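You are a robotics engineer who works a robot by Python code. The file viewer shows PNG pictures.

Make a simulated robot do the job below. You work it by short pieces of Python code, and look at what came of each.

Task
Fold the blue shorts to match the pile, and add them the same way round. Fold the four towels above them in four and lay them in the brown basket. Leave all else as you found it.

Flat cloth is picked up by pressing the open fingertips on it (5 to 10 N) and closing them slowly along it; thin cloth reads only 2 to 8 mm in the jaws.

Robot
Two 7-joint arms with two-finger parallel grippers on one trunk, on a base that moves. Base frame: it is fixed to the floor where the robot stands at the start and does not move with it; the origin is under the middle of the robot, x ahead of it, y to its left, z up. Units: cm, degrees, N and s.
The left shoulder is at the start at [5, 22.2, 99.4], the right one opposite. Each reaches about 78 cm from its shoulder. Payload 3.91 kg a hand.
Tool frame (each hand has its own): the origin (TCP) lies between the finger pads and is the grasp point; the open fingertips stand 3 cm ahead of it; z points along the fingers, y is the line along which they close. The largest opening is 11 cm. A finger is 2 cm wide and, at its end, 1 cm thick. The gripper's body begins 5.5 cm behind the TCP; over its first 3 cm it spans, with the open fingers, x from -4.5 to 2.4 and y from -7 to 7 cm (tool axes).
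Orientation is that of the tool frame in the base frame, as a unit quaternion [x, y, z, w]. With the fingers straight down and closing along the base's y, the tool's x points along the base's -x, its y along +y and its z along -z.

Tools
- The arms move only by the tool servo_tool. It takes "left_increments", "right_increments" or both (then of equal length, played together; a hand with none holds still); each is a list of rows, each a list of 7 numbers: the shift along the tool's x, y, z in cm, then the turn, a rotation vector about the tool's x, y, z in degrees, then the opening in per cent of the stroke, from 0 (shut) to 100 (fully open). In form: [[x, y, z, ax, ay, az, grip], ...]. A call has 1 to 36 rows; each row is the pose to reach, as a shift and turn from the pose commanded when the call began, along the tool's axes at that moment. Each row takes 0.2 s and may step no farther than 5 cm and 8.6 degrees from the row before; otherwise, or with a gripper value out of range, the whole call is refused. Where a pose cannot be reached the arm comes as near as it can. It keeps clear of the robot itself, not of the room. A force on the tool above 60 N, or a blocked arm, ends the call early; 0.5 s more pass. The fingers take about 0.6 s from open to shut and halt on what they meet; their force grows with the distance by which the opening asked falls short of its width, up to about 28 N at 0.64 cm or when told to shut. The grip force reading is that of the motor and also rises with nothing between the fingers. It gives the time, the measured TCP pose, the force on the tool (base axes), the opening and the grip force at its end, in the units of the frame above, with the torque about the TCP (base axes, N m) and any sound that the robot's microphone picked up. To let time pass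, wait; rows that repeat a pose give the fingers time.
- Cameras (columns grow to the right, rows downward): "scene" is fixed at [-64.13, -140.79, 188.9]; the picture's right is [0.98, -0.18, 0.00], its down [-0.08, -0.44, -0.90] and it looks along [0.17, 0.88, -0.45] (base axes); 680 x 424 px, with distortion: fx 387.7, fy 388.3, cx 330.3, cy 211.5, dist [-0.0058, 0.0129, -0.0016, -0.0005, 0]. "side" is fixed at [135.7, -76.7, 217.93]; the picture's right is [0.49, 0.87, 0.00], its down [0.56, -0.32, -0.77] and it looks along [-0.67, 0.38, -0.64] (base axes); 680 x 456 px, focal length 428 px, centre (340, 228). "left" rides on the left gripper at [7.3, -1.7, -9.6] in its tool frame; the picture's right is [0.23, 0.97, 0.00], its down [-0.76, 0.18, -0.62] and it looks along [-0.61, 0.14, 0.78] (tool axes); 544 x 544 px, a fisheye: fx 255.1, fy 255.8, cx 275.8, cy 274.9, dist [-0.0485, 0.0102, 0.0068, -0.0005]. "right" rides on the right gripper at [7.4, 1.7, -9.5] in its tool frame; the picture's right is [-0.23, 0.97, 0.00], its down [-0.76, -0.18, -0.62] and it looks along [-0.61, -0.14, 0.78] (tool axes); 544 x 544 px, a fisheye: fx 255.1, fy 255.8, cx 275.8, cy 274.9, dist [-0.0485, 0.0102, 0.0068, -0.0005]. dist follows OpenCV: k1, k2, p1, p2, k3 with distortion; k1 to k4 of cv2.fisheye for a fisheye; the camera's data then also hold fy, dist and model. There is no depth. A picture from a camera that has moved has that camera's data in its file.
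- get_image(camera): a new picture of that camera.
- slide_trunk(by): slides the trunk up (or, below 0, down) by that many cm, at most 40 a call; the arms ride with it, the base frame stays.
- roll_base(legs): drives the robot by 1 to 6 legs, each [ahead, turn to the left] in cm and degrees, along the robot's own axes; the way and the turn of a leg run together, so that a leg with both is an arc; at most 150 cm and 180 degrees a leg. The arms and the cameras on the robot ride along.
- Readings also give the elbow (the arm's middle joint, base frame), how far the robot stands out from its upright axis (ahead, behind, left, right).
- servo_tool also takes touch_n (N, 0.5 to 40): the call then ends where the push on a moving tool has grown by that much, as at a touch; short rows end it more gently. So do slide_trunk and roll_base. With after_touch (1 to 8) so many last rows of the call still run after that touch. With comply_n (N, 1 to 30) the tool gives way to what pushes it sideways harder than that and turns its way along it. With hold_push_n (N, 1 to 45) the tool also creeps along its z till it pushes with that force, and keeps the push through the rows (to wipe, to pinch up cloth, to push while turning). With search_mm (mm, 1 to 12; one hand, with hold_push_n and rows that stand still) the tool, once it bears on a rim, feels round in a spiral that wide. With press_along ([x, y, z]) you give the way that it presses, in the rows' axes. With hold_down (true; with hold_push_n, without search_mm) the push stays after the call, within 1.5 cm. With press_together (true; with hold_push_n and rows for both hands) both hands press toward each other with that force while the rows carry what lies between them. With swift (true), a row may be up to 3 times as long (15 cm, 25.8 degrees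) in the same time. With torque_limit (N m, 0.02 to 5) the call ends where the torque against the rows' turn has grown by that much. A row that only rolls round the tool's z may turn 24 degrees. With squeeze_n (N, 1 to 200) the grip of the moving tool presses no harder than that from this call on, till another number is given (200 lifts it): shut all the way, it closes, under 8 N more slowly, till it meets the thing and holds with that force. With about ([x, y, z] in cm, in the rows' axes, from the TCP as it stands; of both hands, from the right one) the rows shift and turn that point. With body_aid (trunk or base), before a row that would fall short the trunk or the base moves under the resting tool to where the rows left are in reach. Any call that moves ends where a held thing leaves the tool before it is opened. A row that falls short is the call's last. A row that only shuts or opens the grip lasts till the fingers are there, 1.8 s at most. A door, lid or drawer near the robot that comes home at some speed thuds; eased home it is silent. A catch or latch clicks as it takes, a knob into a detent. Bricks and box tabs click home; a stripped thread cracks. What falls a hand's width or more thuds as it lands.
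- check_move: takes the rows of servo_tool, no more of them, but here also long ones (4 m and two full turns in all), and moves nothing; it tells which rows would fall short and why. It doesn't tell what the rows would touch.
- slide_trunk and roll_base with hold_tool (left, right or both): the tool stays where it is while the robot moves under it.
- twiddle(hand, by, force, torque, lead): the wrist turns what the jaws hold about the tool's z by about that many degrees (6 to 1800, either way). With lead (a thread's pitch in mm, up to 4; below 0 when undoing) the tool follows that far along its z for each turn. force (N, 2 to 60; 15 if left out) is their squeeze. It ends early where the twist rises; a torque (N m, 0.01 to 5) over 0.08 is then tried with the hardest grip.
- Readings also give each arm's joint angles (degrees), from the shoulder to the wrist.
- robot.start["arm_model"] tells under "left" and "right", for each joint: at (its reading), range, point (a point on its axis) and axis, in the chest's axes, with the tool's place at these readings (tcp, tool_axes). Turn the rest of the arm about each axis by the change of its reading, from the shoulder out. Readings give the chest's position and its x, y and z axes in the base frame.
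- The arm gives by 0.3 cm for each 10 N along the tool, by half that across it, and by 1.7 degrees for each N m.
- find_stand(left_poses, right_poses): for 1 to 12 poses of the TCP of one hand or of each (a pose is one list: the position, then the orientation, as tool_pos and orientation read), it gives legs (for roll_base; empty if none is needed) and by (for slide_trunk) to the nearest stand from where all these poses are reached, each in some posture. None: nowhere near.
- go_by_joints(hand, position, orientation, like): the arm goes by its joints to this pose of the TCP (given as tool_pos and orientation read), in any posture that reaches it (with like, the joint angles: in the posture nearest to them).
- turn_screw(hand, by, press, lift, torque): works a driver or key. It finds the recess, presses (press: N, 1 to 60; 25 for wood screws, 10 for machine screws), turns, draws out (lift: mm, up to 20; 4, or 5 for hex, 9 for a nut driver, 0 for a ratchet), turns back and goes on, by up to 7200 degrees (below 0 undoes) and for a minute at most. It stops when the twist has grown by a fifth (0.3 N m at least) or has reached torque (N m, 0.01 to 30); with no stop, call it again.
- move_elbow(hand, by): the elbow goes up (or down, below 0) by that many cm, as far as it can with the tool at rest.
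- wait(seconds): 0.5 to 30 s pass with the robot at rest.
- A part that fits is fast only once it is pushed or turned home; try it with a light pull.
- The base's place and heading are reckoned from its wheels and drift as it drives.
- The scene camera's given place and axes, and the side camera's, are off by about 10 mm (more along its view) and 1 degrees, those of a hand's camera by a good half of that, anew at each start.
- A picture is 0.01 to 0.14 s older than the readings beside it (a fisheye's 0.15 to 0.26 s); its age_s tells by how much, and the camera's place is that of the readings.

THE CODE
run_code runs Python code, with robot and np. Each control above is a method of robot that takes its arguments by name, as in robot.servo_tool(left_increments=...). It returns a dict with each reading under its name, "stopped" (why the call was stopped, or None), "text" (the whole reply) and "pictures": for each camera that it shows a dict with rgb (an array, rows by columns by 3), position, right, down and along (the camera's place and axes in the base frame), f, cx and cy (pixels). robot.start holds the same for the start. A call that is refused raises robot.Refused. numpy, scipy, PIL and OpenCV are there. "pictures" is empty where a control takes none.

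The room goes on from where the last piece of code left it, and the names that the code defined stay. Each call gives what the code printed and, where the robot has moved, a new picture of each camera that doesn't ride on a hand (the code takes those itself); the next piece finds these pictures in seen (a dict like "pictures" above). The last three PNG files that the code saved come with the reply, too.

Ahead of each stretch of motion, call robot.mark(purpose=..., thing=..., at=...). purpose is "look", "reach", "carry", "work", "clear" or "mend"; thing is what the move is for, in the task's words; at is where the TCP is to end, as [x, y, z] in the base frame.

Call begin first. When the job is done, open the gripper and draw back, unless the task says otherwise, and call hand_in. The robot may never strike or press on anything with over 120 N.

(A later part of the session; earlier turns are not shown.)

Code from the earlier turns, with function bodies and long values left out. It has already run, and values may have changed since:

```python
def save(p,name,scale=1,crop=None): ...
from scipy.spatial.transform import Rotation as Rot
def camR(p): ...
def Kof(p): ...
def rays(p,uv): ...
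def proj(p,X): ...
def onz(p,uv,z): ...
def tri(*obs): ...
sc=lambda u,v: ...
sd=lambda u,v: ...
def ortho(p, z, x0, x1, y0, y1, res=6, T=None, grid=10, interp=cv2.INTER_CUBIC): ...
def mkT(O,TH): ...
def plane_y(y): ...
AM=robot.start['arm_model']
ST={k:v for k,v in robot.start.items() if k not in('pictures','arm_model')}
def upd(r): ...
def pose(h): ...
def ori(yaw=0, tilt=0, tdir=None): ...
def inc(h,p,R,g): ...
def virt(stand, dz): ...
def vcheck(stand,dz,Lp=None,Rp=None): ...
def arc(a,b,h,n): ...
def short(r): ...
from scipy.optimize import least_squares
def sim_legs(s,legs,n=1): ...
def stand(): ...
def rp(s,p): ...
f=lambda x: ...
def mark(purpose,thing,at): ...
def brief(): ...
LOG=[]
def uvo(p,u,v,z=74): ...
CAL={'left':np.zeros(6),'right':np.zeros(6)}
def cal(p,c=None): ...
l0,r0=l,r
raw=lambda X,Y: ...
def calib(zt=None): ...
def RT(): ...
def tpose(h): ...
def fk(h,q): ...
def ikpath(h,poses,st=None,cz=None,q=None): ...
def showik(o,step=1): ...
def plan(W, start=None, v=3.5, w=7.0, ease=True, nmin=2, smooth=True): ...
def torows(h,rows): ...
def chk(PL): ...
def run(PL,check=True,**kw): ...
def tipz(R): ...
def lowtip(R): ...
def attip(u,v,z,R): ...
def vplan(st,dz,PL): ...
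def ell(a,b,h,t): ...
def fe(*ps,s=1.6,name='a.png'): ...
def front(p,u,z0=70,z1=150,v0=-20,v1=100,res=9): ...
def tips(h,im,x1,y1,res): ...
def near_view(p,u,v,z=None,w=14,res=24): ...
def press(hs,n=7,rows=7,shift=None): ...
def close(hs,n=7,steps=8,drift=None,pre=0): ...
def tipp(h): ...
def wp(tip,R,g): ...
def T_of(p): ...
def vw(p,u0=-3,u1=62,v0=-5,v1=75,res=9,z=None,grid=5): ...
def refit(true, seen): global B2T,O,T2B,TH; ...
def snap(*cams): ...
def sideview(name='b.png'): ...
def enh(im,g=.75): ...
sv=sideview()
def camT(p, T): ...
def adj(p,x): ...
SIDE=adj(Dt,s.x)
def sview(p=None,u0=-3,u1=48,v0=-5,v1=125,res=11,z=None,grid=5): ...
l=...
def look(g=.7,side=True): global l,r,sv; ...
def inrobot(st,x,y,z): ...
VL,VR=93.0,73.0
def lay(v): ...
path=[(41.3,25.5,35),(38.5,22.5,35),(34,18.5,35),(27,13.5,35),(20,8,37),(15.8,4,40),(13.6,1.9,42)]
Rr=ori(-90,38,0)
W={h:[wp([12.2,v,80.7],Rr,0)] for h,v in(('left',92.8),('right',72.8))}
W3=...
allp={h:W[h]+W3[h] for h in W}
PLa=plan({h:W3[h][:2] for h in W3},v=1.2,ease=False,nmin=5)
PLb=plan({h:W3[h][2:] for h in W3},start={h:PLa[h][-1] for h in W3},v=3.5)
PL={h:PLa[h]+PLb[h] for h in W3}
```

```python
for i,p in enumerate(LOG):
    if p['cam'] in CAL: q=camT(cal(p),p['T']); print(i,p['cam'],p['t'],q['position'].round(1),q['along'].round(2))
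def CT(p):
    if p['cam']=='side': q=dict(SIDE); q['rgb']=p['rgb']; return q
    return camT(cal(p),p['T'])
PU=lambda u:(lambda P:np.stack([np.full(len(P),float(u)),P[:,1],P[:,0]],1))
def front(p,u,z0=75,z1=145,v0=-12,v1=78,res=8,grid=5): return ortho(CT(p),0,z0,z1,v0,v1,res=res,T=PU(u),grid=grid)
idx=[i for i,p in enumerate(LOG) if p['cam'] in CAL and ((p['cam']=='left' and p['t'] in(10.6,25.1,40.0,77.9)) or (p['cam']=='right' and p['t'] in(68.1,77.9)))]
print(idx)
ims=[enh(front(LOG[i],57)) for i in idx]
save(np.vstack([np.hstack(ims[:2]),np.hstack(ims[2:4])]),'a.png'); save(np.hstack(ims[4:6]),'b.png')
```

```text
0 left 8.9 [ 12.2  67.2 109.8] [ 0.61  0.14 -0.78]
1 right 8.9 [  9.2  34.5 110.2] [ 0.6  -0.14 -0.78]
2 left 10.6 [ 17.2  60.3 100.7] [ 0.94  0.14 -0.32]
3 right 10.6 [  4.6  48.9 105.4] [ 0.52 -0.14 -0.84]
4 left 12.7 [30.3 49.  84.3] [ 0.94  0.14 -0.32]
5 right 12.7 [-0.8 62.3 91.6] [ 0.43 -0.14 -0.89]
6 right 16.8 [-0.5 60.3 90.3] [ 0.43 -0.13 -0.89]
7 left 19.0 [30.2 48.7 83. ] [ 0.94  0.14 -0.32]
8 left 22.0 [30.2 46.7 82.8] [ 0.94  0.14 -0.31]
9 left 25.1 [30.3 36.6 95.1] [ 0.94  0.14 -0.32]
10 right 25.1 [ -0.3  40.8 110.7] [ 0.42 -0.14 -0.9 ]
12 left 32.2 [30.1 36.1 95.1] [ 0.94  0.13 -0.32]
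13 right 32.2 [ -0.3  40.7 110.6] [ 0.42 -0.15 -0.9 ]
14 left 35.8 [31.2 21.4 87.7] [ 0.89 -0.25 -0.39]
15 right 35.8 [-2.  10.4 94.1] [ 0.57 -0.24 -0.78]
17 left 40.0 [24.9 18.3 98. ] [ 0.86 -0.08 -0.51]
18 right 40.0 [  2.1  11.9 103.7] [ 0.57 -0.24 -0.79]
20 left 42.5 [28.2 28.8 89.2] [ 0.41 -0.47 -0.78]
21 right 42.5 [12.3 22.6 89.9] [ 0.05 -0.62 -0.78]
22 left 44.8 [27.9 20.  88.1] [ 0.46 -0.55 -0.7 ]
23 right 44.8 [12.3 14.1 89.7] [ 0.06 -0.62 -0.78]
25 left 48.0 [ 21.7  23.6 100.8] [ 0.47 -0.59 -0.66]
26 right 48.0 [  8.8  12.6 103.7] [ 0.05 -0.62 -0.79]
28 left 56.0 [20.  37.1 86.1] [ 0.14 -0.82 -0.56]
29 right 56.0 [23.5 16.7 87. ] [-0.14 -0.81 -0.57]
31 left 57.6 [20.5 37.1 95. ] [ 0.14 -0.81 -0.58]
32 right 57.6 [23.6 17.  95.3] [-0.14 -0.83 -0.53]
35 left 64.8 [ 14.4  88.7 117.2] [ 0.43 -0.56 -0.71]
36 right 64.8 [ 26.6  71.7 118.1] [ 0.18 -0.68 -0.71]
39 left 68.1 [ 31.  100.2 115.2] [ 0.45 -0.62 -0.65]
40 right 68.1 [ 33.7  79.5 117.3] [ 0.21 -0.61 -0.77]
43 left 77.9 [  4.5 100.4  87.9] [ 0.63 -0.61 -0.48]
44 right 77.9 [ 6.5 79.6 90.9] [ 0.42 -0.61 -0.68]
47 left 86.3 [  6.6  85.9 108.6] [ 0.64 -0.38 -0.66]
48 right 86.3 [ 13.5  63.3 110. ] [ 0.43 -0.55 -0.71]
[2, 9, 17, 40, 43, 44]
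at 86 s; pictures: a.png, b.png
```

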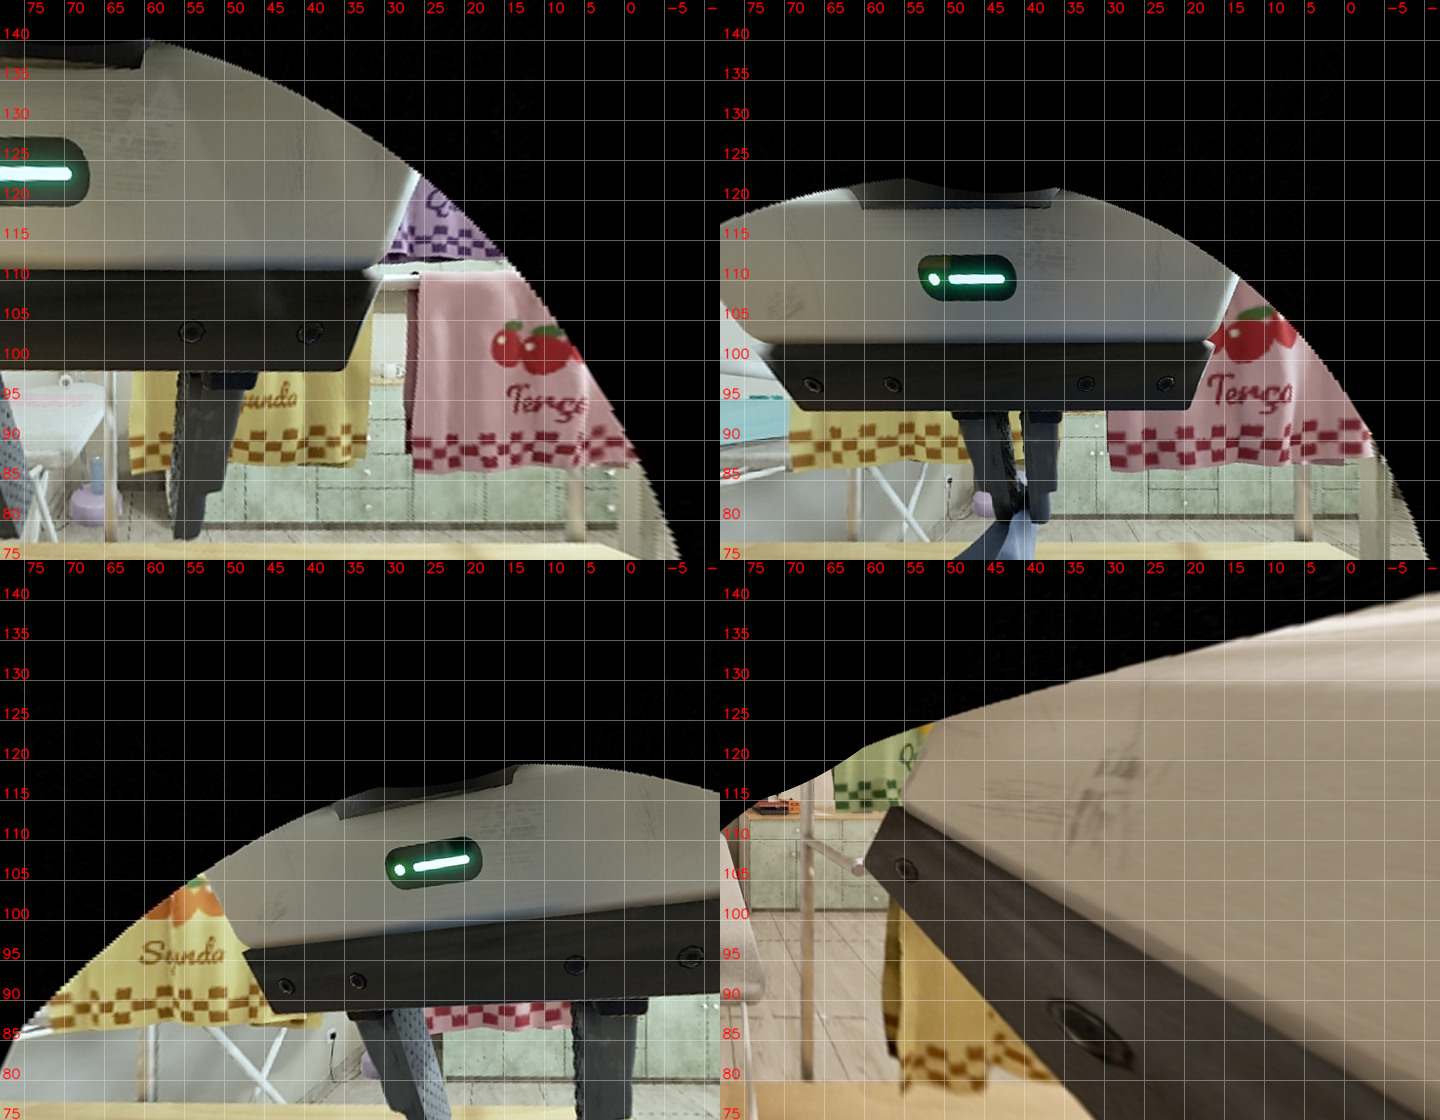

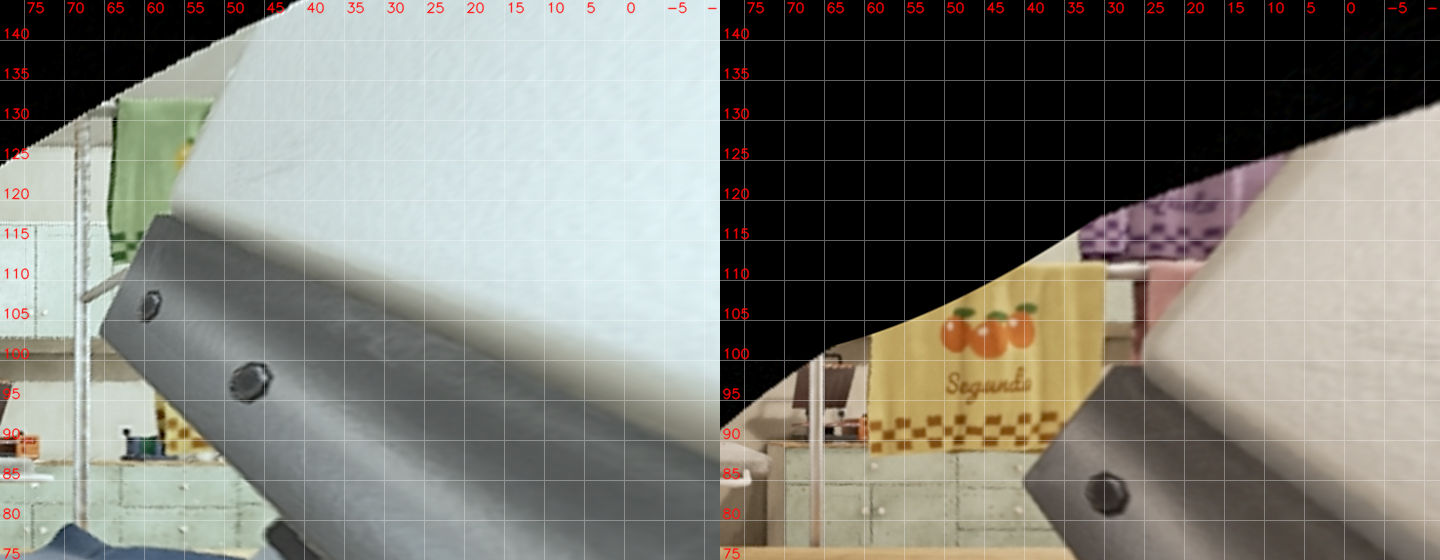

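```python
def f57(i,X,Y,ox=0,oy=0,u=57):
    c=CT(LOG[i]); return (c,proj(c,[u,78-(X-ox)/8,145-(Y-oy)/8])[0])
def T_(n,*obs): X,e=tri(*obs); print(n,X.round(1),[x.tolist() for x in e]); return X
T_('yellow LL',f57(2,131,473),f57(9,791,469,720),f57(44,869,455,720),f57(40,901,1093,720,560))
T_('pink LL',f57(2,414,473),f57(9,1110,470,720))
T_('pink top left',f57(2,420,275),f57(44,1148,263,720))
T_('Segunda a',f57(2,293,405),f57(17,220,960,0,560),f57(44,1029,388,720))
T_('cherry',f57(2,499,343),f57(9,1230,325,720))
T_('green LL',f57(40,836,812,720,560),f57(43,112,264))
T_('post joint',f57(40,808,842,720,560),f57(43,83,300))
T_('pink LR',f57(2,640,463),f57(9,1370,458,720))
Sd=CT(sv)
for z in(128,130,132): print(z,onz(Sd,[sd(1045,622),sd(1140,598),sd(700,690)],z).round(1).tolist())
c=CT(LOG[43]); 
for u in(57,60,62): print(u,[(c['position']+rays(c,[f57(43,X,Y)[1]])[0]*(u-c['position'][0])/rays(c,[f57(43,X,Y)[1]])[0][0]).round(1) for X,Y in[(118,99),(112,264),(83,125)]])
```

```text
yellow LL [50.9 61.6 88.3] [[1.1, 1.7], [-0.7, -0.2], [-0.7, 0.8], [-0.6, -0.2]]
pink LL [51.9 30.7 87.9] [[-0.1, 0.5], [0.2, -0.8]]
pink top left [ 50.2  31.7 109.1] [[0.8, 1.5], [-0.9, 0.4]]
Segunda a [50.8 44.3 95.6] [[-0.4, 1.5], [0.4, 0.0], [-0.9, -0.3]]
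cherry [ 53.7  18.  102.5] [[-4.1, 1.2], [7.0, -3.0]]
green LL [ 59.4  62.1 113.1] [[0.8, -1.5], [-0.5, 0.6]]
post joint [ 60.3  65.4 108.7] [[0.5, -1.1], [-0.4, 0.4]]
pink LR [53.7  2.4 88.4] [[-1.8, 0.5], [3.0, -0.9]]
128 [[58.1, 33.6, 128.0], [58.0, 39.4, 128.0], [57.5, 14.1, 128.0]]
130 [[58.7, 32.2, 130.0], [58.6, 37.9, 130.0], [58.2, 13.2, 130.0]]
132 [[59.4, 30.8, 132.0], [59.3, 36.4, 132.0], [58.9, 12.2, 132.0]]
57 [array([ 57. ,  63.2, 132.6]), array([ 57.,  64., 112.]), array([ 57. ,  67.6, 129.4])]
60 [array([ 60. ,  61.1, 135.2]), array([ 60. ,  61.9, 113.4]), array([ 60. ,  65.7, 131.8])]
62 [array([ 62. ,  59.7, 136.9]), array([ 62. ,  60.5, 114.3]), array([ 62. ,  64.5, 133.3])]
at 86 s; pictures: none, as the robot has not moved
```

```python
rawR=lambda X,Y:raw(X-870.4,Y)
T_('form collar',(CT(LOG[15]),rawR(1603,352)),(CT(LOG[18]),rawR(1586,438)),(CT(LOG[25]),raw(747,436)),(CT(LOG[20]),raw(838,308)))
Sd=CT(sv)
# left silhouette (toward the table) in side view, on the plane u=8
for uv in [(322,258),(335,278),(342,295),(343,315),(340,335),(342,365),(347,385),(346,405)]:
    d=rays(Sd,[uv])[0]; print(uv,(Sd['position']+d*(10-Sd['position'][0])/d[0]).round(1),end='; ')
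print()
def rail_ori(th,yaw=0): return ori(-90,th,0)*Rot.from_euler('y',-yaw,degrees=True)
print(rail_ori(70,-20).apply([0,0,1]))
RAIL={'low':np.array([52,108.4]),'up':np.array([60.3,134.4])}
def railpose(k,v,th,yaw,depth,g):
    R=rail_ori(th,yaw); return (np.array([RAIL[k][0],v,RAIL[k][1]])+R.apply([0,0,depth-3]),R,g)
qs={h:np.array(ST[h+'_joint angles']) for h in('left','right')}
for st,cz in [((-11,46,-8),122)]:
  for name,k,vs,th,yaws in [('yellow','low',(58.5,39),48,(0,8)),('pink','low',(28,7.5),55,(-25,-15)),('green','up',(58.5,39),75,(-5,10)),('purple','up',(28,7.5),78,(-28,-18))]:
    print(name)
    for h,v,y in zip(('left','right'),vs,yaws):
        vt=56 if h=='left' else 36
        W=[wp([25,vt,100],ori(-90,30,0),0),railpose(k,v,th,y,-6,40),railpose(k,v,th,y,2,40),wp([38,vt,102],ori(-90,40,0),0),wp([17,vt,77.5],ori(-90,42,0),0)]
        showik(ikpath(h,W,np.array(st,float),cz,qs[h]))
```

```text
form collar [  9.  -24.5  76.3] [[1.6, 2.7], [-1.9, 2.2], [-1.0, -0.6], [0.5, -3.3]]
(322, 258) [ 10.  -16.8 143.7]; (335, 278) [ 10.  -13.5 135.8]; (342, 295) [ 10.  -11.5 128.6]; (343, 315) [ 10.  -11.1 119.9]; (340, 335) [ 10.  -11.9 110.7]; (342, 365) [ 10.  -11.2  94.5]; (347, 385) [10.  -9.3 81.7]; (346, 405) [10.  -9.4 68.1]; 
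[ 0.88  0.34 -0.32]
yellow
[ 103   40 -110  143   61  -87   23] err 1.2 elbow [ 23.  82. 127.] wrist [ 16.  55. 119.]
[ 112   48 -107  113   56  -72   -9] err 0.0 elbow [ 20.  85. 130.] wrist [ 31.  59. 127.]
[ 104   42 -109   99   51  -62  -11] err 0.0 elbow [ 22.  83. 127.] wrist [ 37.  59. 122.]
[ 103   45 -111  128   49  -78    9] err 0.0 elbow [ 22.  84. 126.] wrist [ 24.  56. 119.]
[  56   24 -137  125   -3 -101   48] err 0.0 elbow [ 21.  75. 105.] wrist [ 2. 56. 94.]
[  94   28 -101  134 -123   87   12] err 0.0 elbow [ 16.   8. 124.] wrist [ 14.  36. 119.]
[ 103    9  -97   87 -125   80  -11] err 0.0 elbow [ 19.  17. 129.] wrist [ 31.  43. 127.]
[  96    5 -100   71 -129   69  -16] err 0.0 elbow [ 20.  19. 125.] wrist [ 37.  42. 122.]
[  95   26 -101  113 -130   75   -1] err 0.0 elbow [ 17.   9. 124.] wrist [ 24.  36. 119.]
[  72    2 -144  119 -164   90   52] err 0.8 elbow [ 19.  20. 111.] wrist [ 3. 38. 95.]
pink
[ 103   40 -110  143   61  -87   23] err 1.2 elbow [ 23.  82. 127.] wrist [ 16.  55. 119.]
[  87  -22  -80   39   24 -106   -6] err 10.2 elbow [ 22.  51. 121.] wrist [ 34.  25. 123.]
[ 83 -22 -79  31  17 -91 -13] err 7.4 elbow [ 22.  51. 119.] wrist [ 38.  27. 119.]
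[ 62  44 -66 128  36 -99 -13] err 0.0 elbow [ 20.  84. 112.] wrist [ 24.  56. 119.]
[  24   40 -102  125  -24  -94   17] err 0.0 elbow [  9.  83. 100.] wrist [ 2. 56. 94.]
[  94   28 -101  134 -123   87   12] err 0.0 elbow [ 16.   8. 124.] wrist [ 14.  36. 119.]
[ 97  65 -96  87 -80  34 -88] err 0.0 elbow [  1.  -5. 124.] wrist [ 30.   0. 124.]
[ 91  52 -96  71 -76  29 -94] err 0.0 elbow [  8.  -1. 122.] wrist [ 36.   2. 119.]
[  97   25 -104  113 -129   74    0] err 0.0 elbow [ 17.   9. 125.] wrist [ 24.  36. 119.]
[  72    1 -144  119 -164   90   52] err 0.8 elbow [ 19.  20. 111.] wrist [ 3. 38. 95.]
green
[ 103   40 -110  143   61  -87   23] err 1.2 elbow [ 23.  82. 127.] wrist [ 16.  55. 119.]
[ 125   37 -101   94   47  -73  -16] err 0.0 elbow [ 20.  81. 136.] wrist [ 33.  56. 142.]
[ 119   32 -102   76   45  -61  -21] err 0.0 elbow [ 22.  78. 134.] wrist [ 41.  57. 140.]
[ 103   45 -111  128   49  -78    9] err 0.0 elbow [ 22.  84. 126.] wrist [ 24.  56. 119.]
[  56   24 -137  125   -4 -101   48] err 0.0 elbow [ 21.  75. 105.] wrist [ 2. 56. 94.]
[  94   28 -101  134 -123   87   12] err 0.0 elbow [ 16.   8. 124.] wrist [ 14.  36. 119.]
[ 117    1  -92   66 -135   72  -18] err 0.0 elbow [ 17.  21. 136.] wrist [ 34.  44. 142.]
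[ 111   -9  -93   38 -135   57  -29] err 0.0 elbow [ 19.  26. 133.] wrist [ 41.  42. 139.]
[  94   26 -101  113 -131   76   -2] err 0.0 elbow [ 17.   8. 124.] wrist [ 24.  36. 119.]
[  72    2 -143  119 -164   90   51] err 0.8 elbow [ 18.  20. 111.] wrist [ 3. 38. 95.]
purple
[ 103   40 -110  143   61  -87   23] err 1.2 elbow [ 23.  82. 127.] wrist [ 16.  55. 119.]
[ 114  -21 -101   30   39  -90   -9] err 13.2 elbow [ 20.  51. 133.] wrist [ 36.  28. 139.]
[108 -21 -95  24  29 -73 -16] err 8.0 elbow [ 21.  51. 130.] wrist [ 39.  30. 136.]
[ 87  47 -94 128  45 -87   1] err 0.0 elbow [ 21.  85. 121.] wrist [ 24.  56. 119.]
[  46   32 -125  125  -12 -100   35] err 0.0 elbow [ 17.  79. 103.] wrist [ 2. 56. 94.]
[  94   28 -101  134 -123   87   12] err 0.0 elbow [ 16.   8. 124.] wrist [ 14.  36. 119.]
[ 104   48  -76   59  -71   40 -108] err 0.0 elbow [  8.  -0. 128.] wrist [ 34.  -1. 140.]
[ 102   28  -71   29  -65   42 -126] err 0.0 elbow [ 15.   7. 128.] wrist [ 42.   1. 138.]
[  98   25 -104  113 -129   73    0] err 0.0 elbow [ 17.   9. 125.] wrist [ 24.  36. 119.]
[  73    1 -144  119 -163   90   53] err 0.8 elbow [ 19.  20. 112.] wrist [ 3. 38. 95.]
at 86 s; pictures: none, as the robot has not moved
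```

```python
def rail_ori(th,yaw=0): return ori(-90,th,0)*Rot.from_euler('y',yaw,degrees=True)
FORM=np.array([9.5,-25.])
def margins(h,o):
    rg=np.array(AM[h]['range']); Q=np.array([w['q'] for w in o]); m=np.minimum(Q-rg[:,0],rg[:,1]-Q)
    i,j=np.unravel_index(m.argmin(),m.shape)
    return 'err %.1f minmargin %.0f (j%d @%d) form %.1f'%(max(w['err'] for w in o),m.min(),j+1,i,min(np.linalg.norm(w['elbow'][:2]-FORM) for w in o))
TW={'yellow':('low',(58.5,39),48,(0,8)),'pink':('low',(28,7.5),55,(-25,-15)),'green':('up',(58.5,39),75,(-5,10)),'purple':('up',(28,7.5),78,(-28,-18))}
for st,cz in [((-14,46,-5),120),((-12,46,-8),122),((-14,42,-5),122),((-13,46,-14),122)]:
  print(st,cz)
  for h in('left','right'):
    out=[]
    for name,(k,vs,th,yaws) in TW.items():
        j=0 if h=='left' else 1; v=vs[j]; y=yaws[j]; vt=(57,37)[j]
        W=[wp([30,vt,100],ori(-90,20,0),0),railpose(k,v,th,y,-6,40),railpose(k,v,th,y,2,40),railpose(k,v,th,y,-6,40),wp([44,vt,101],ori(-90,42,0),0),wp([34,vt,87],ori(-90,42,0),0),wp([24,vt,77.5],ori(-90,42,0),0)]
        out.append(name+': '+margins(h,ikpath(h,W,np.array(st,float),cz,qs[h])))
    print('  ',h,*out,sep=' | ')
```

```text
(-14, 46, -5) 120
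   | left | yellow: err 0.0 minmargin 21 (j4 @0) form 106.8 | pink: err 0.0 minmargin 19 (j2 @2) form 86.9 | green: err 0.0 minmargin 21 (j4 @0) form 102.3 | purple: err 2.4 minmargin 6 (j2 @2) form 80.4
   | right | yellow: err 0.0 minmargin 0 (j5 @6) form 34.6 | pink: err 0.0 minmargin 0 (j5 @6) form 24.2 | green: err 0.0 minmargin 0 (j5 @6) form 34.6 | purple: err 0.0 minmargin 0 (j5 @6) form 29.4
(-12, 46, -8) 122
   | left | yellow: err 0.0 minmargin 14 (j4 @0) form 107.3 | pink: err 0.0 minmargin 14 (j4 @0) form 89.3 | green: err 0.0 minmargin 14 (j4 @0) form 105.4 | purple: err 0.0 minmargin 12 (j2 @2) form 82.0
   | right | yellow: err 0.0 minmargin 0 (j3 @6) form 34.6 | pink: err 0.0 minmargin 0 (j5 @6) form 23.7 | green: err 0.0 minmargin 0 (j5 @6) form 34.6 | purple: err 0.0 minmargin 0 (j5 @6) form 28.3
(-14, 42, -5) 122
   | left | yellow: err 0.0 minmargin 18 (j4 @0) form 105.4 | pink: err 0.0 minmargin 18 (j4 @0) form 87.3 | green: err 0.0 minmargin 18 (j4 @0) form 101.4 | purple: err 0.1 minmargin 5 (j2 @2) form 75.9
   | right | yellow: err 0.0 minmargin 0 (j5 @6) form 34.6 | pink: err 0.0 minmargin 1 (j5 @6) form 21.5 | green: err 0.0 minmargin 0 (j5 @6) form 34.6 | purple: err 0.0 minmargin 1 (j5 @6) form 26.5
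(-13, 46, -14) 122
   | left | yellow: err 0.0 minmargin 11 (j4 @0) form 106.6 | pink: err 0.0 minmargin 11 (j4 @0) form 90.1 | green: err 0.0 minmargin 11 (j4 @0) form 105.8 | purple: err 0.0 minmargin 11 (j4 @0) form 84.7
   | right | yellow: err 0.0 minmargin 0 (j5 @6) form 35.0 | pink: err 0.0 minmargin 0 (j5 @6) form 25.5 | green: err 0.1 minmargin 0 (j5 @6) form 35.0 | purple: err 0.0 minmargin 0 (j5 @6) form 30.7
at 86 s; pictures: none, as the robot has not moved
```

```python
s0=stand()
for legs in ([[0,-38],[7,0]],):
  st=sim_legs(s0,legs)[-1]; print(st)
  for h in('left','right'):
    for name,(k,vs,th,yaws) in TW.items():
        cz=114 if k=='low' else 123
        j=0 if h=='left' else 1; v=vs[j]; y=yaws[j]; vt=(54,34)[j]; ye=(-10,15)[j]
        W=[wp([30,vt,100],ori(-90,20,0),0),railpose(k,v,th,y,-6,40),railpose(k,v,th,y,2,40),railpose(k,v,th,y,-6,40)]
        o=ikpath(h,W,st,cz,qs[h])
        W2=[wp([44,vt,101],rail_ori(42,ye),0),wp([34,vt,87],rail_ori(42,ye),0),wp([24,vt,77.5],rail_ori(42,ye),0)]
        o2=ikpath(h,W2,st,114,o[-1]['q'])
        print(h,name,margins(h,o),'|',margins(h,o2))
    q_=o2[-1]['q']
    u=(41,24)[j]
    W3=[wp([u,44,76.3],ori(0,0),0),wp([u,44,90],ori(0,0),0),wp([u,50,86],ori(0,20,-90),0),wp([u,54,77.5],ori(0,40,-90),0)]
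    W4=[wp([u,44,76.3],ori(0,0),0),wp([u,44,90],ori(0,0),0),wp([u,40,86],ori(0,20,90),0),wp([u,34,77.5],ori(0,40,90),0)]
    print(h,'second fold, drawn left:',margins(h,ikpath(h,W3,st,114,q_)),' drawn right:',margins(h,ikpath(h,W4,st,114,q_)))
  W5=[wp([24,48,76.6],ori(-90,0),0),wp([24,55,100],ori(-90,0),0),wp([26,108,100],ori(-90,10,60),0),wp([8,108,77],ori(-90,0),0)]
  showik(ikpath('left',W5,st,114,qs['left']))
```

```text
[-12.35  48.11 -13.88]
left yellow err 0.0 minmargin 16 (j4 @0) form 108.7 | err 0.0 minmargin 9 (j4 @2) form 107.8
left pink err 0.0 minmargin 16 (j4 @0) form 90.2 | err 0.0 minmargin 9 (j4 @2) form 107.6
left green err 0.0 minmargin 15 (j4 @0) form 107.3 | err 0.0 minmargin 9 (j4 @2) form 107.8
left purple err 0.0 minmargin 15 (j4 @0) form 85.0 | err 0.0 minmargin 9 (j4 @2) form 107.6
left second fold, drawn left: err 0.0 minmargin 11 (j6 @1) form 93.6  drawn right: err 12.4 minmargin 9 (j6 @2) form 79.3
right yellow err 0.0 minmargin 28 (j2 @2) form 32.7 | err 2.1 minmargin 1 (j5 @2) form 28.9
right pink err 0.0 minmargin 30 (j6 @0) form 27.1 | err 1.5 minmargin 0 (j5 @2) form 28.9
right green err 0.0 minmargin 15 (j2 @2) form 32.6 | err 2.6 minmargin 0 (j5 @2) form 28.9
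right purple err 0.0 minmargin 25 (j5 @1) form 31.3 | err 6.6 minmargin 3 (j5 @2) form 28.9
right second fold, drawn left: err 5.7 minmargin 1 (j2 @3) form 42.8  drawn right: err 0.0 minmargin 10 (j6 @1) form 31.3
[  73   31 -101  111   69  -77    7] err 0.0 elbow [ 26.  76. 106.] wrist [24. 48. 99.]
[ 98  48 -82 125 103 -98   3] err 0.0 elbow [ 23.  84. 117.] wrist [ 24.  55. 122.]
[  97  108  -79   84   78 -100 -103] err 0.0 elbow [ -3.  98. 113.] wrist [ 24. 106. 122.]
[ 101  135 -119   92   81  -70 -115] err 0.0 elbow [-16.  95. 109.] wrist [  8. 108.  99.]
at 86 s; pictures: none, as the robot has not moved
```

```python
mark('reach','towels',[50,58,110])
r_=upd(robot.roll_base(legs=[[0,-38],[7,0]])); brief()
l,r=snap('left','right'); fe(l,r)
save(np.vstack([vw(l,-5,65,-8,105,res=9),vw(r,-5,65,-8,105,res=9)]),'b.png')
```

```text
L tcp [ 31.39  51.98 100.89] F [0.0, 1.4, 0.5] open 5.49 gf 0.1 elbow [ 23.08  82.04 113.2 ] q [99.3, 45.7, -81.2, 111.3, 94.3, -93.4, -7.7]
R tcp [ 19.2   30.84 100.99] F [0.0, 1.3, -0.9] open 5.49 gf 0.2 elbow [  6.2    6.33 117.  ] q [106.4, 29.9, -86.2, 117.3, -82.5, 98.3, -18.9]
t 91.7 stand [-13.86  48.32 -15.48] chest z 109.3 stopped stopped in leg 2: the robot was blocked (the scanner: something stands in the base's way); the commanded pose is now the measured one
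at 92 s; pictures: scene, side, a.png, b.png
```

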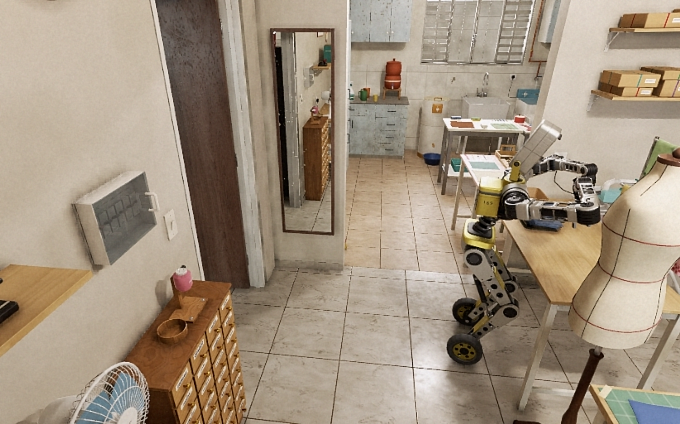

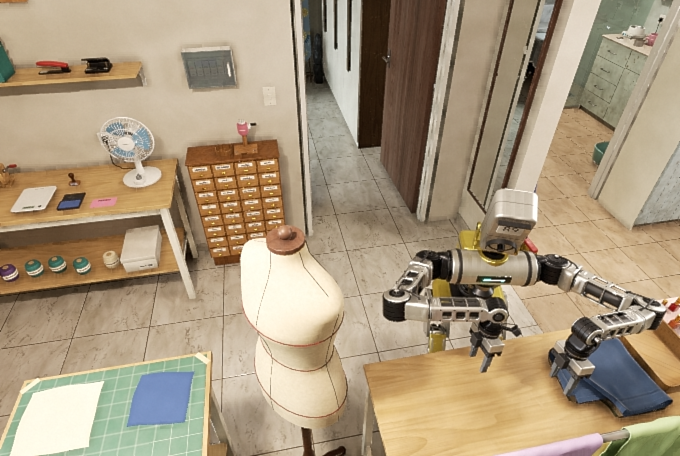

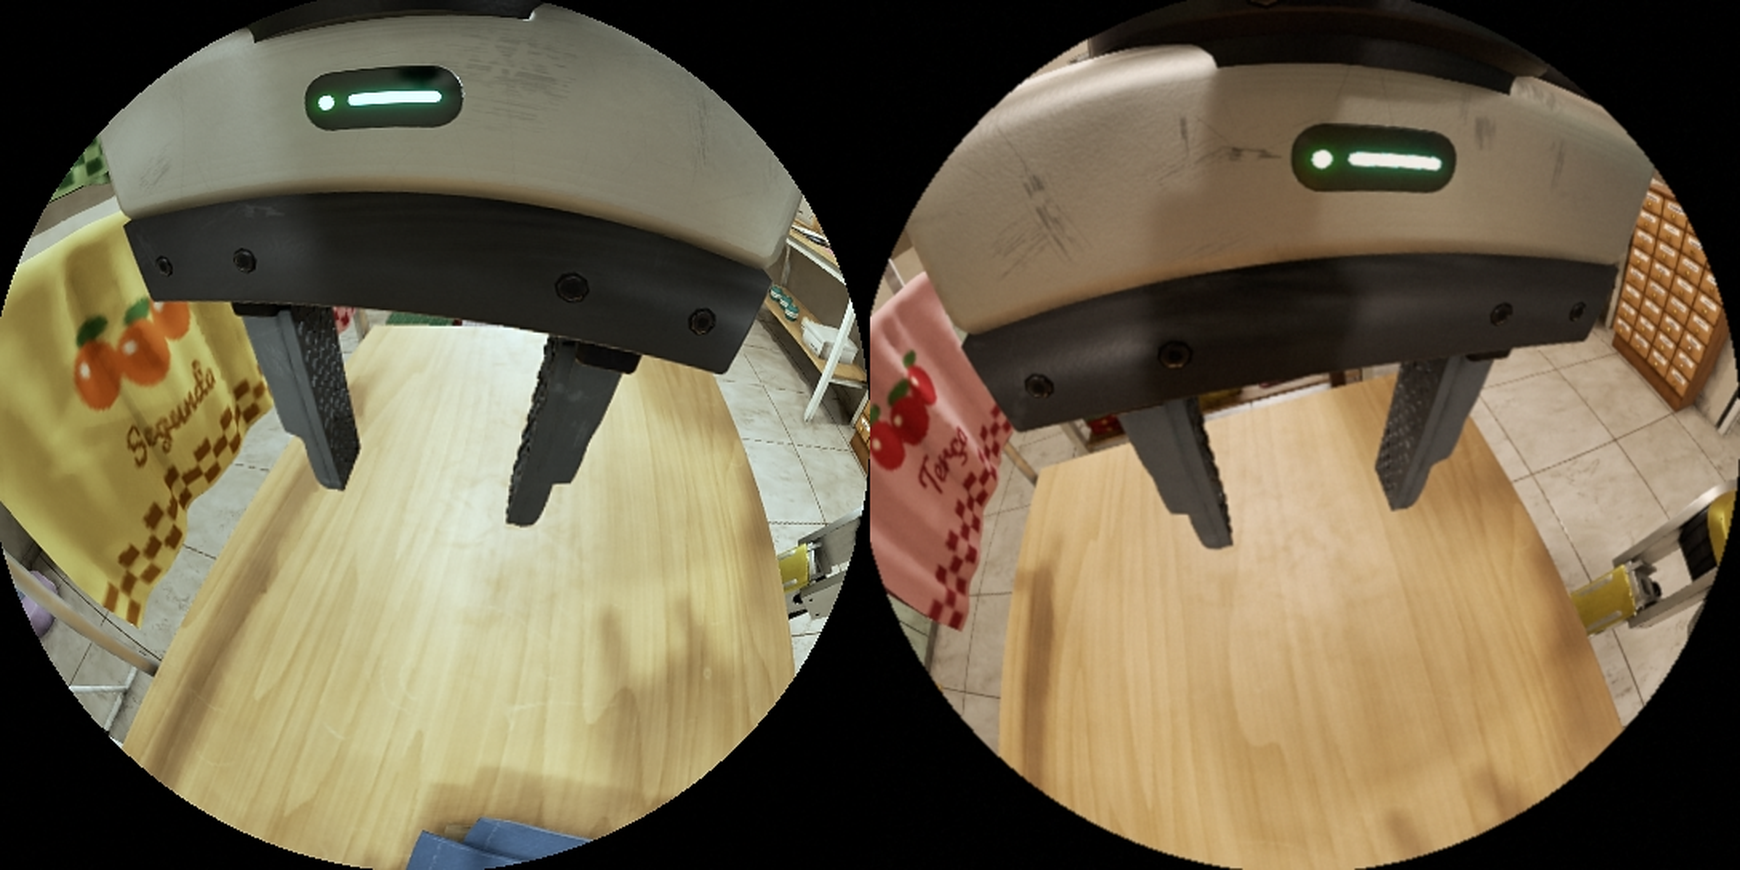

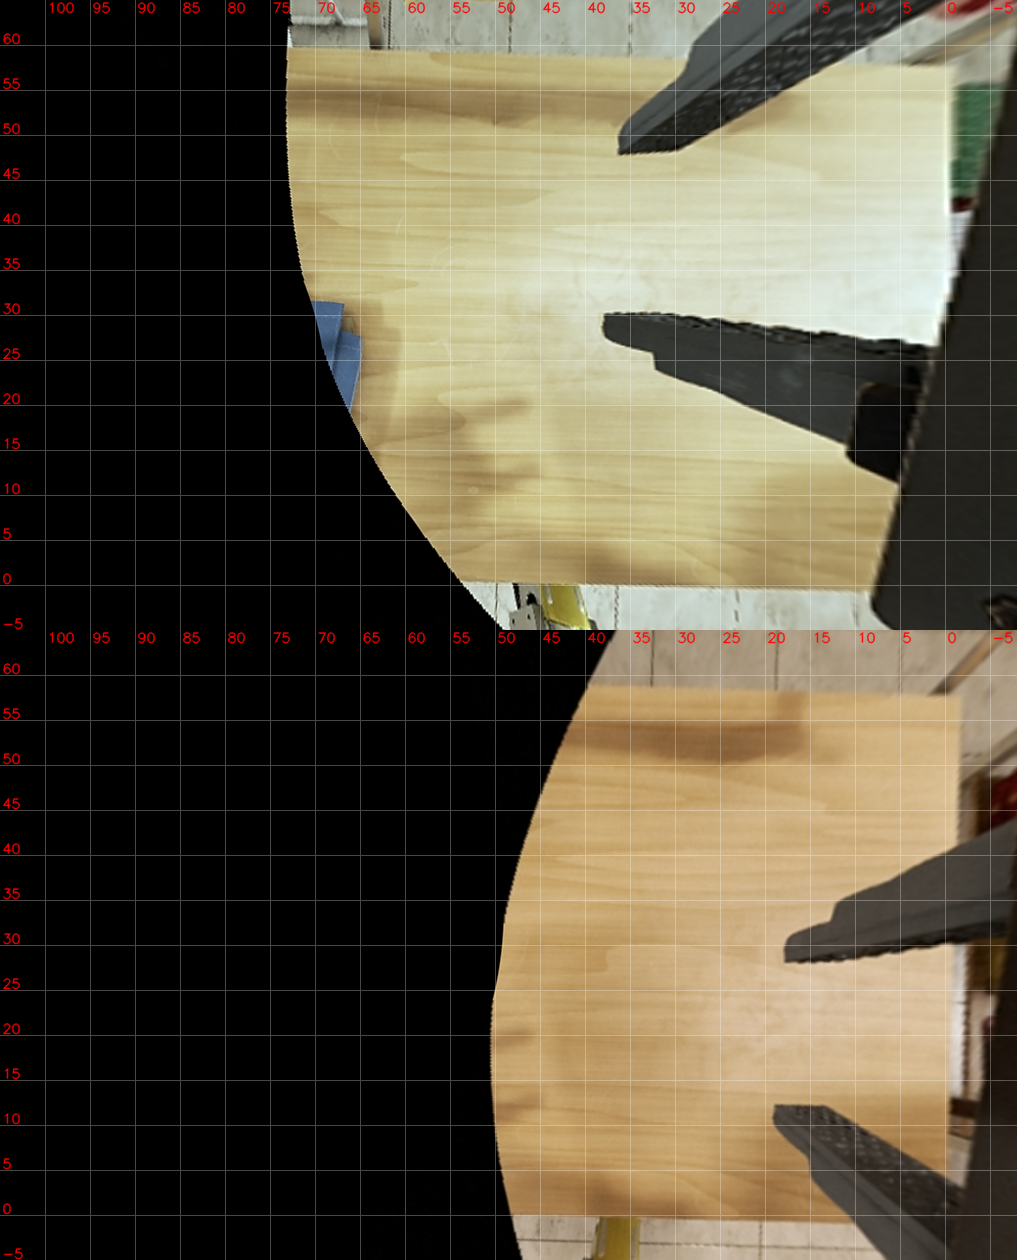

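```python
print(r_['text'][:300]); print([k for k in r_ if 'sound' in k or 'heard' in k])
refit([(0,52),(0,10),(58.6,0),(58.6,60)],[(.45,52),(-.6,9.9),(57.7,-1.4),(59.3,58.6)]); print(stand())
def cyc(k,vs,th,yaws,depth,g): return {h:railpose(k,v,th,y,depth,g) for h,v,y in zip(('left','right'),vs,yaws)}
A=cyc('low',(58.3,39.3),48,(-5,8),-5,45); B=cyc('low',(58.3,39.3),48,(-5,8),2,45)
W={h:[A[h],B[h]] for h in A}; print(chk(W))
for h in W: showik(ikpath(h,W[h]))
PL=plan({h:[A[h]] for h in A}); print(len(PL['left']))
mark('reach','yellow towel',B['left'][0]); run(PL); brief(); look(side=False)
```

```text
time: 91.7
left_tool_pos: [108.15, 17.14, 100.89]
left_orientation: [0.803, 0.588, -0.008, 0.098]
left_wrist_force: [0.0, 1.4, 0.5]
left_wrist_torque: [-0.11, 0.06, 0.0]
left_opening: 5.49
left_grasp_force: 0.1
left_joint angles: [99.3, 45.7, -81.2, 111.3, 94.3, -93.4, -7.7]
left_elbow: [109.6, 48.3
[]
dTH -1.3966423656543423 res 0.08825724278378289
[-14.21  47.99 -14.08]
ok
[108  51 -81 100  66 -84 -30] err 0.0 elbow [ 20.  85. 116.] wrist [ 32.  61. 126.]
[102  47 -84  91  61 -75 -32] err 0.0 elbow [ 22.  83. 114.] wrist [ 37.  60. 122.]
[ 107    8  -82   67 -108   67  -43] err 0.0 elbow [ 12.  16. 118.] wrist [ 32.  36. 126.]
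[ 102   -1  -84   51 -109   59  -51] err 0.0 elbow [ 14.  21. 115.] wrist [ 37.  37. 122.]
10
["left joints allow a turn about the tool's z of: [140.0, -230.0]", "right joints allow a turn about the tool's z of: [240.0, -130.0]", 'stops so far: 1']
L tcp [ 46.04  59.01 113.79] F [-1.5, -0.6, -2.5] open 4.89 gf 0.0 elbow [ 19.95  84.78 116.  ] q [108.2, 50.1, -81.2, 100.0, 65.2, -83.6, -29.6]
R tcp [ 46.17  38.25 113.69] F [0.3, 0.9, -1.2] open 4.89 gf 0.0 elbow [ 12.2   16.57 117.9 ] q [106.2, 7.7, -81.1, 66.4, -108.1, 67.3, -44.5]
t 94.2 stand [-14.21  47.99 -14.08] chest z 109.31 stopped None
at 94 s; pictures: scene, side, a.png
```

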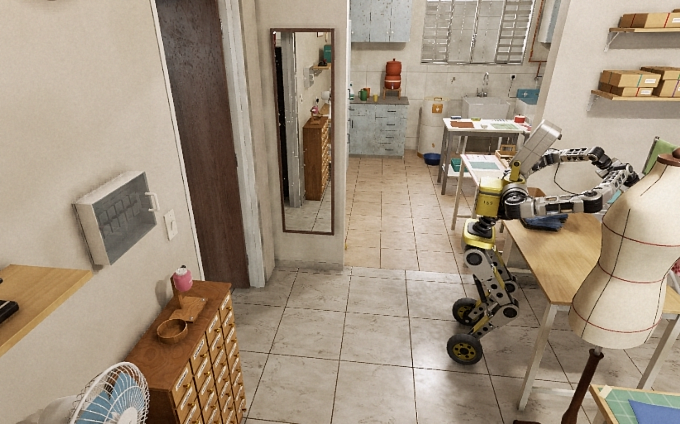

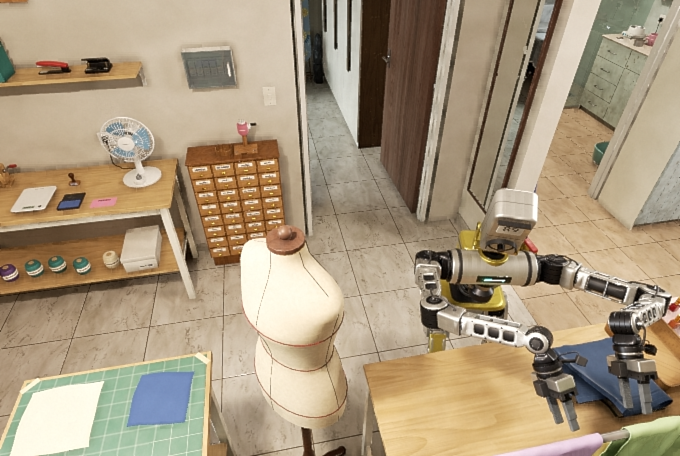

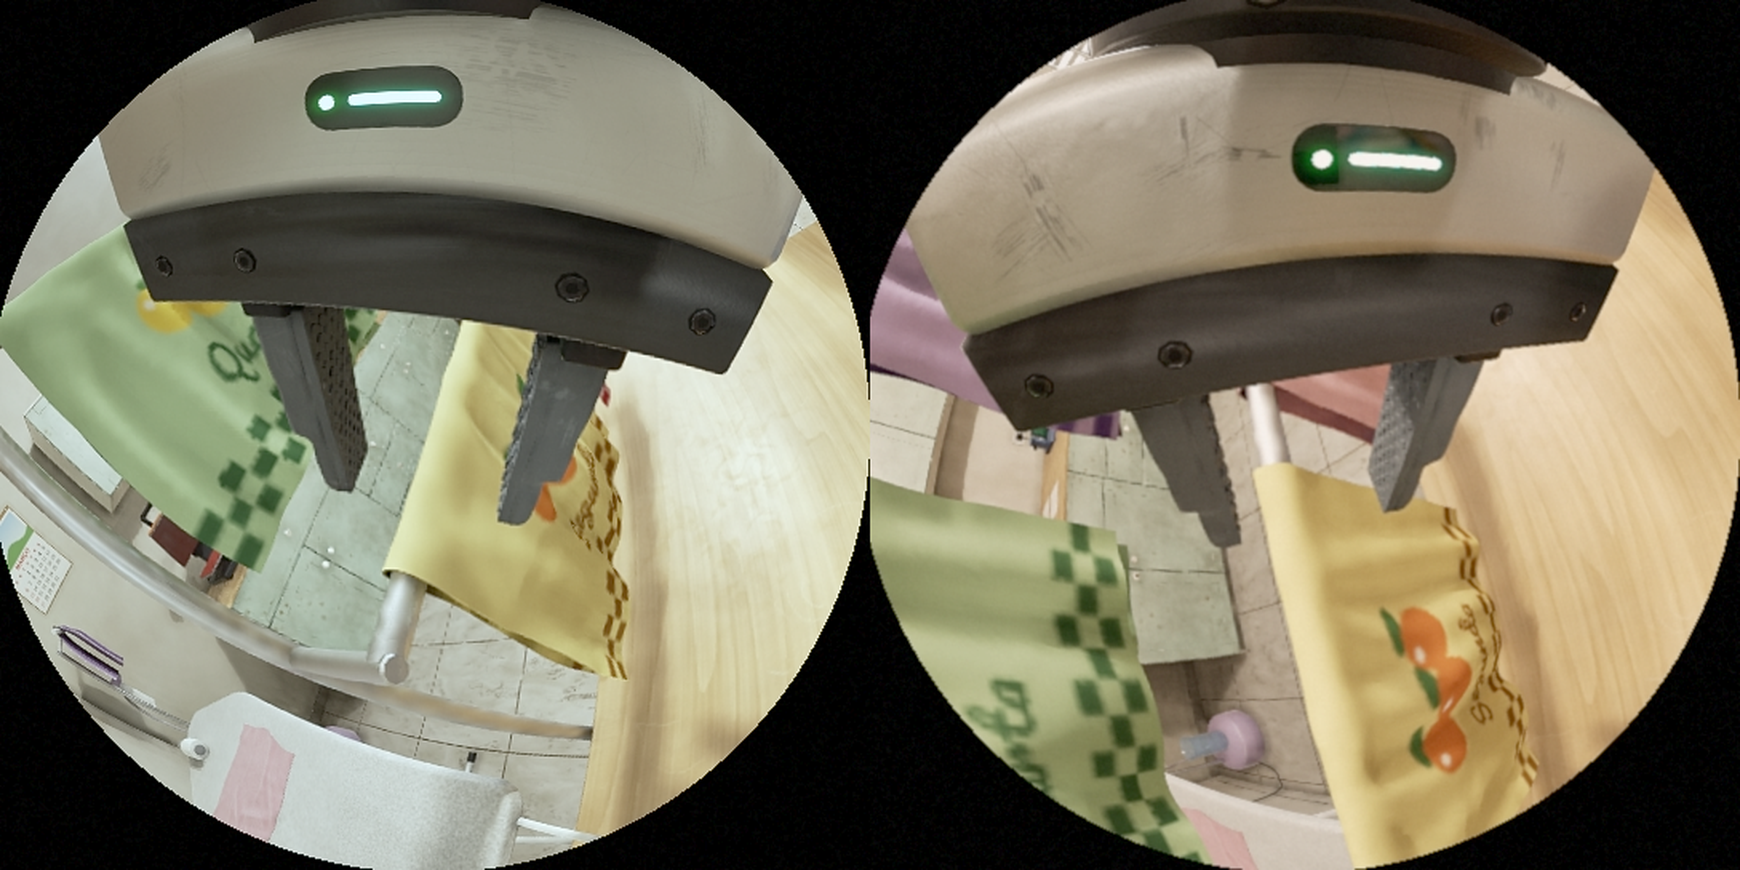

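```python
lp,rp_=[p for p in LOG if p['t']==91.7 and p['cam']=='left'][0],[p for p in LOG if p['t']==91.7 and p['cam']=='right'][0]
def px(p,X,Y): return raw(X,Y) if p['cam']=='left' else rawR(X,Y)
def railfit(obs,x0):
    # obs: (pic,(X,Y),signed offset of the ray from the rail axis: + = passes above/behind)
    def res(x):
        out=[]
        for p,xy,off in obs:
            c=CT(p); d=rays(c,[px(p,*xy)])[0][[0,2]]; d/=np.linalg.norm(d); o=c['position'][[0,2]]
            out.append((o-x)@np.array([-d[1],d[0]])-off)
        return out
    s=least_squares(res,x0); print('rail',s.x,'res',s.fun.round(2)); return s.x
x=railfit([(l,(405,590),0),(l,(395,645),0),(r,(1272,455),0),(r,(1262,400),0),(l,(386,568),1.),(l,(440,395),1.),(r,(1255,470),1.),(r,(1320,770),1.),(lp,(60,242),1.),(lp,(20,266),1.),(rp_,(900,291),1.),(rp_,(918,276),1.)],[52,108.4])
def onu(p,xy,u):
    c=CT(p); d=rays(c,[px(p,*xy)])[0]; return c['position']+d*(u-c['position'][0])/d[0]
print('left edge',onu(l,(405,571),x[0]-.6),'right edge',onu(r,(1275,464),x[0]-.6),'pink left',onu(r,(1262,384),x[0]-.6))
print('hem L',tri((CT(l),px(l,626,679)),(CT(lp),px(lp,137,628)))[0],'hem R',onu(r,(1451,507),51.5))
save(enh(l['rgb'][::-1,::-1]),'a.png',6,(220,310,420,460))
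save(enh(r['rgb'][::-1,::-1]),'b.png',6,(210,220,420,380))
```

```text
rail [ 52.07 109.01] res [-0.06 -0.28  0.06 -0.03 -0.04 -0.04  0.04  0.28 -0.01  0.01  0.05  0.05]
left edge [ 51.47  60.58 109.59] right edge [ 51.47  35.01 109.66] pink left [ 51.47  30.14 109.33]
hem L [50.79 61.32 88.32] hem R [51.5  35.85 90.08]
at 94 s; pictures: a.png, b.png
```

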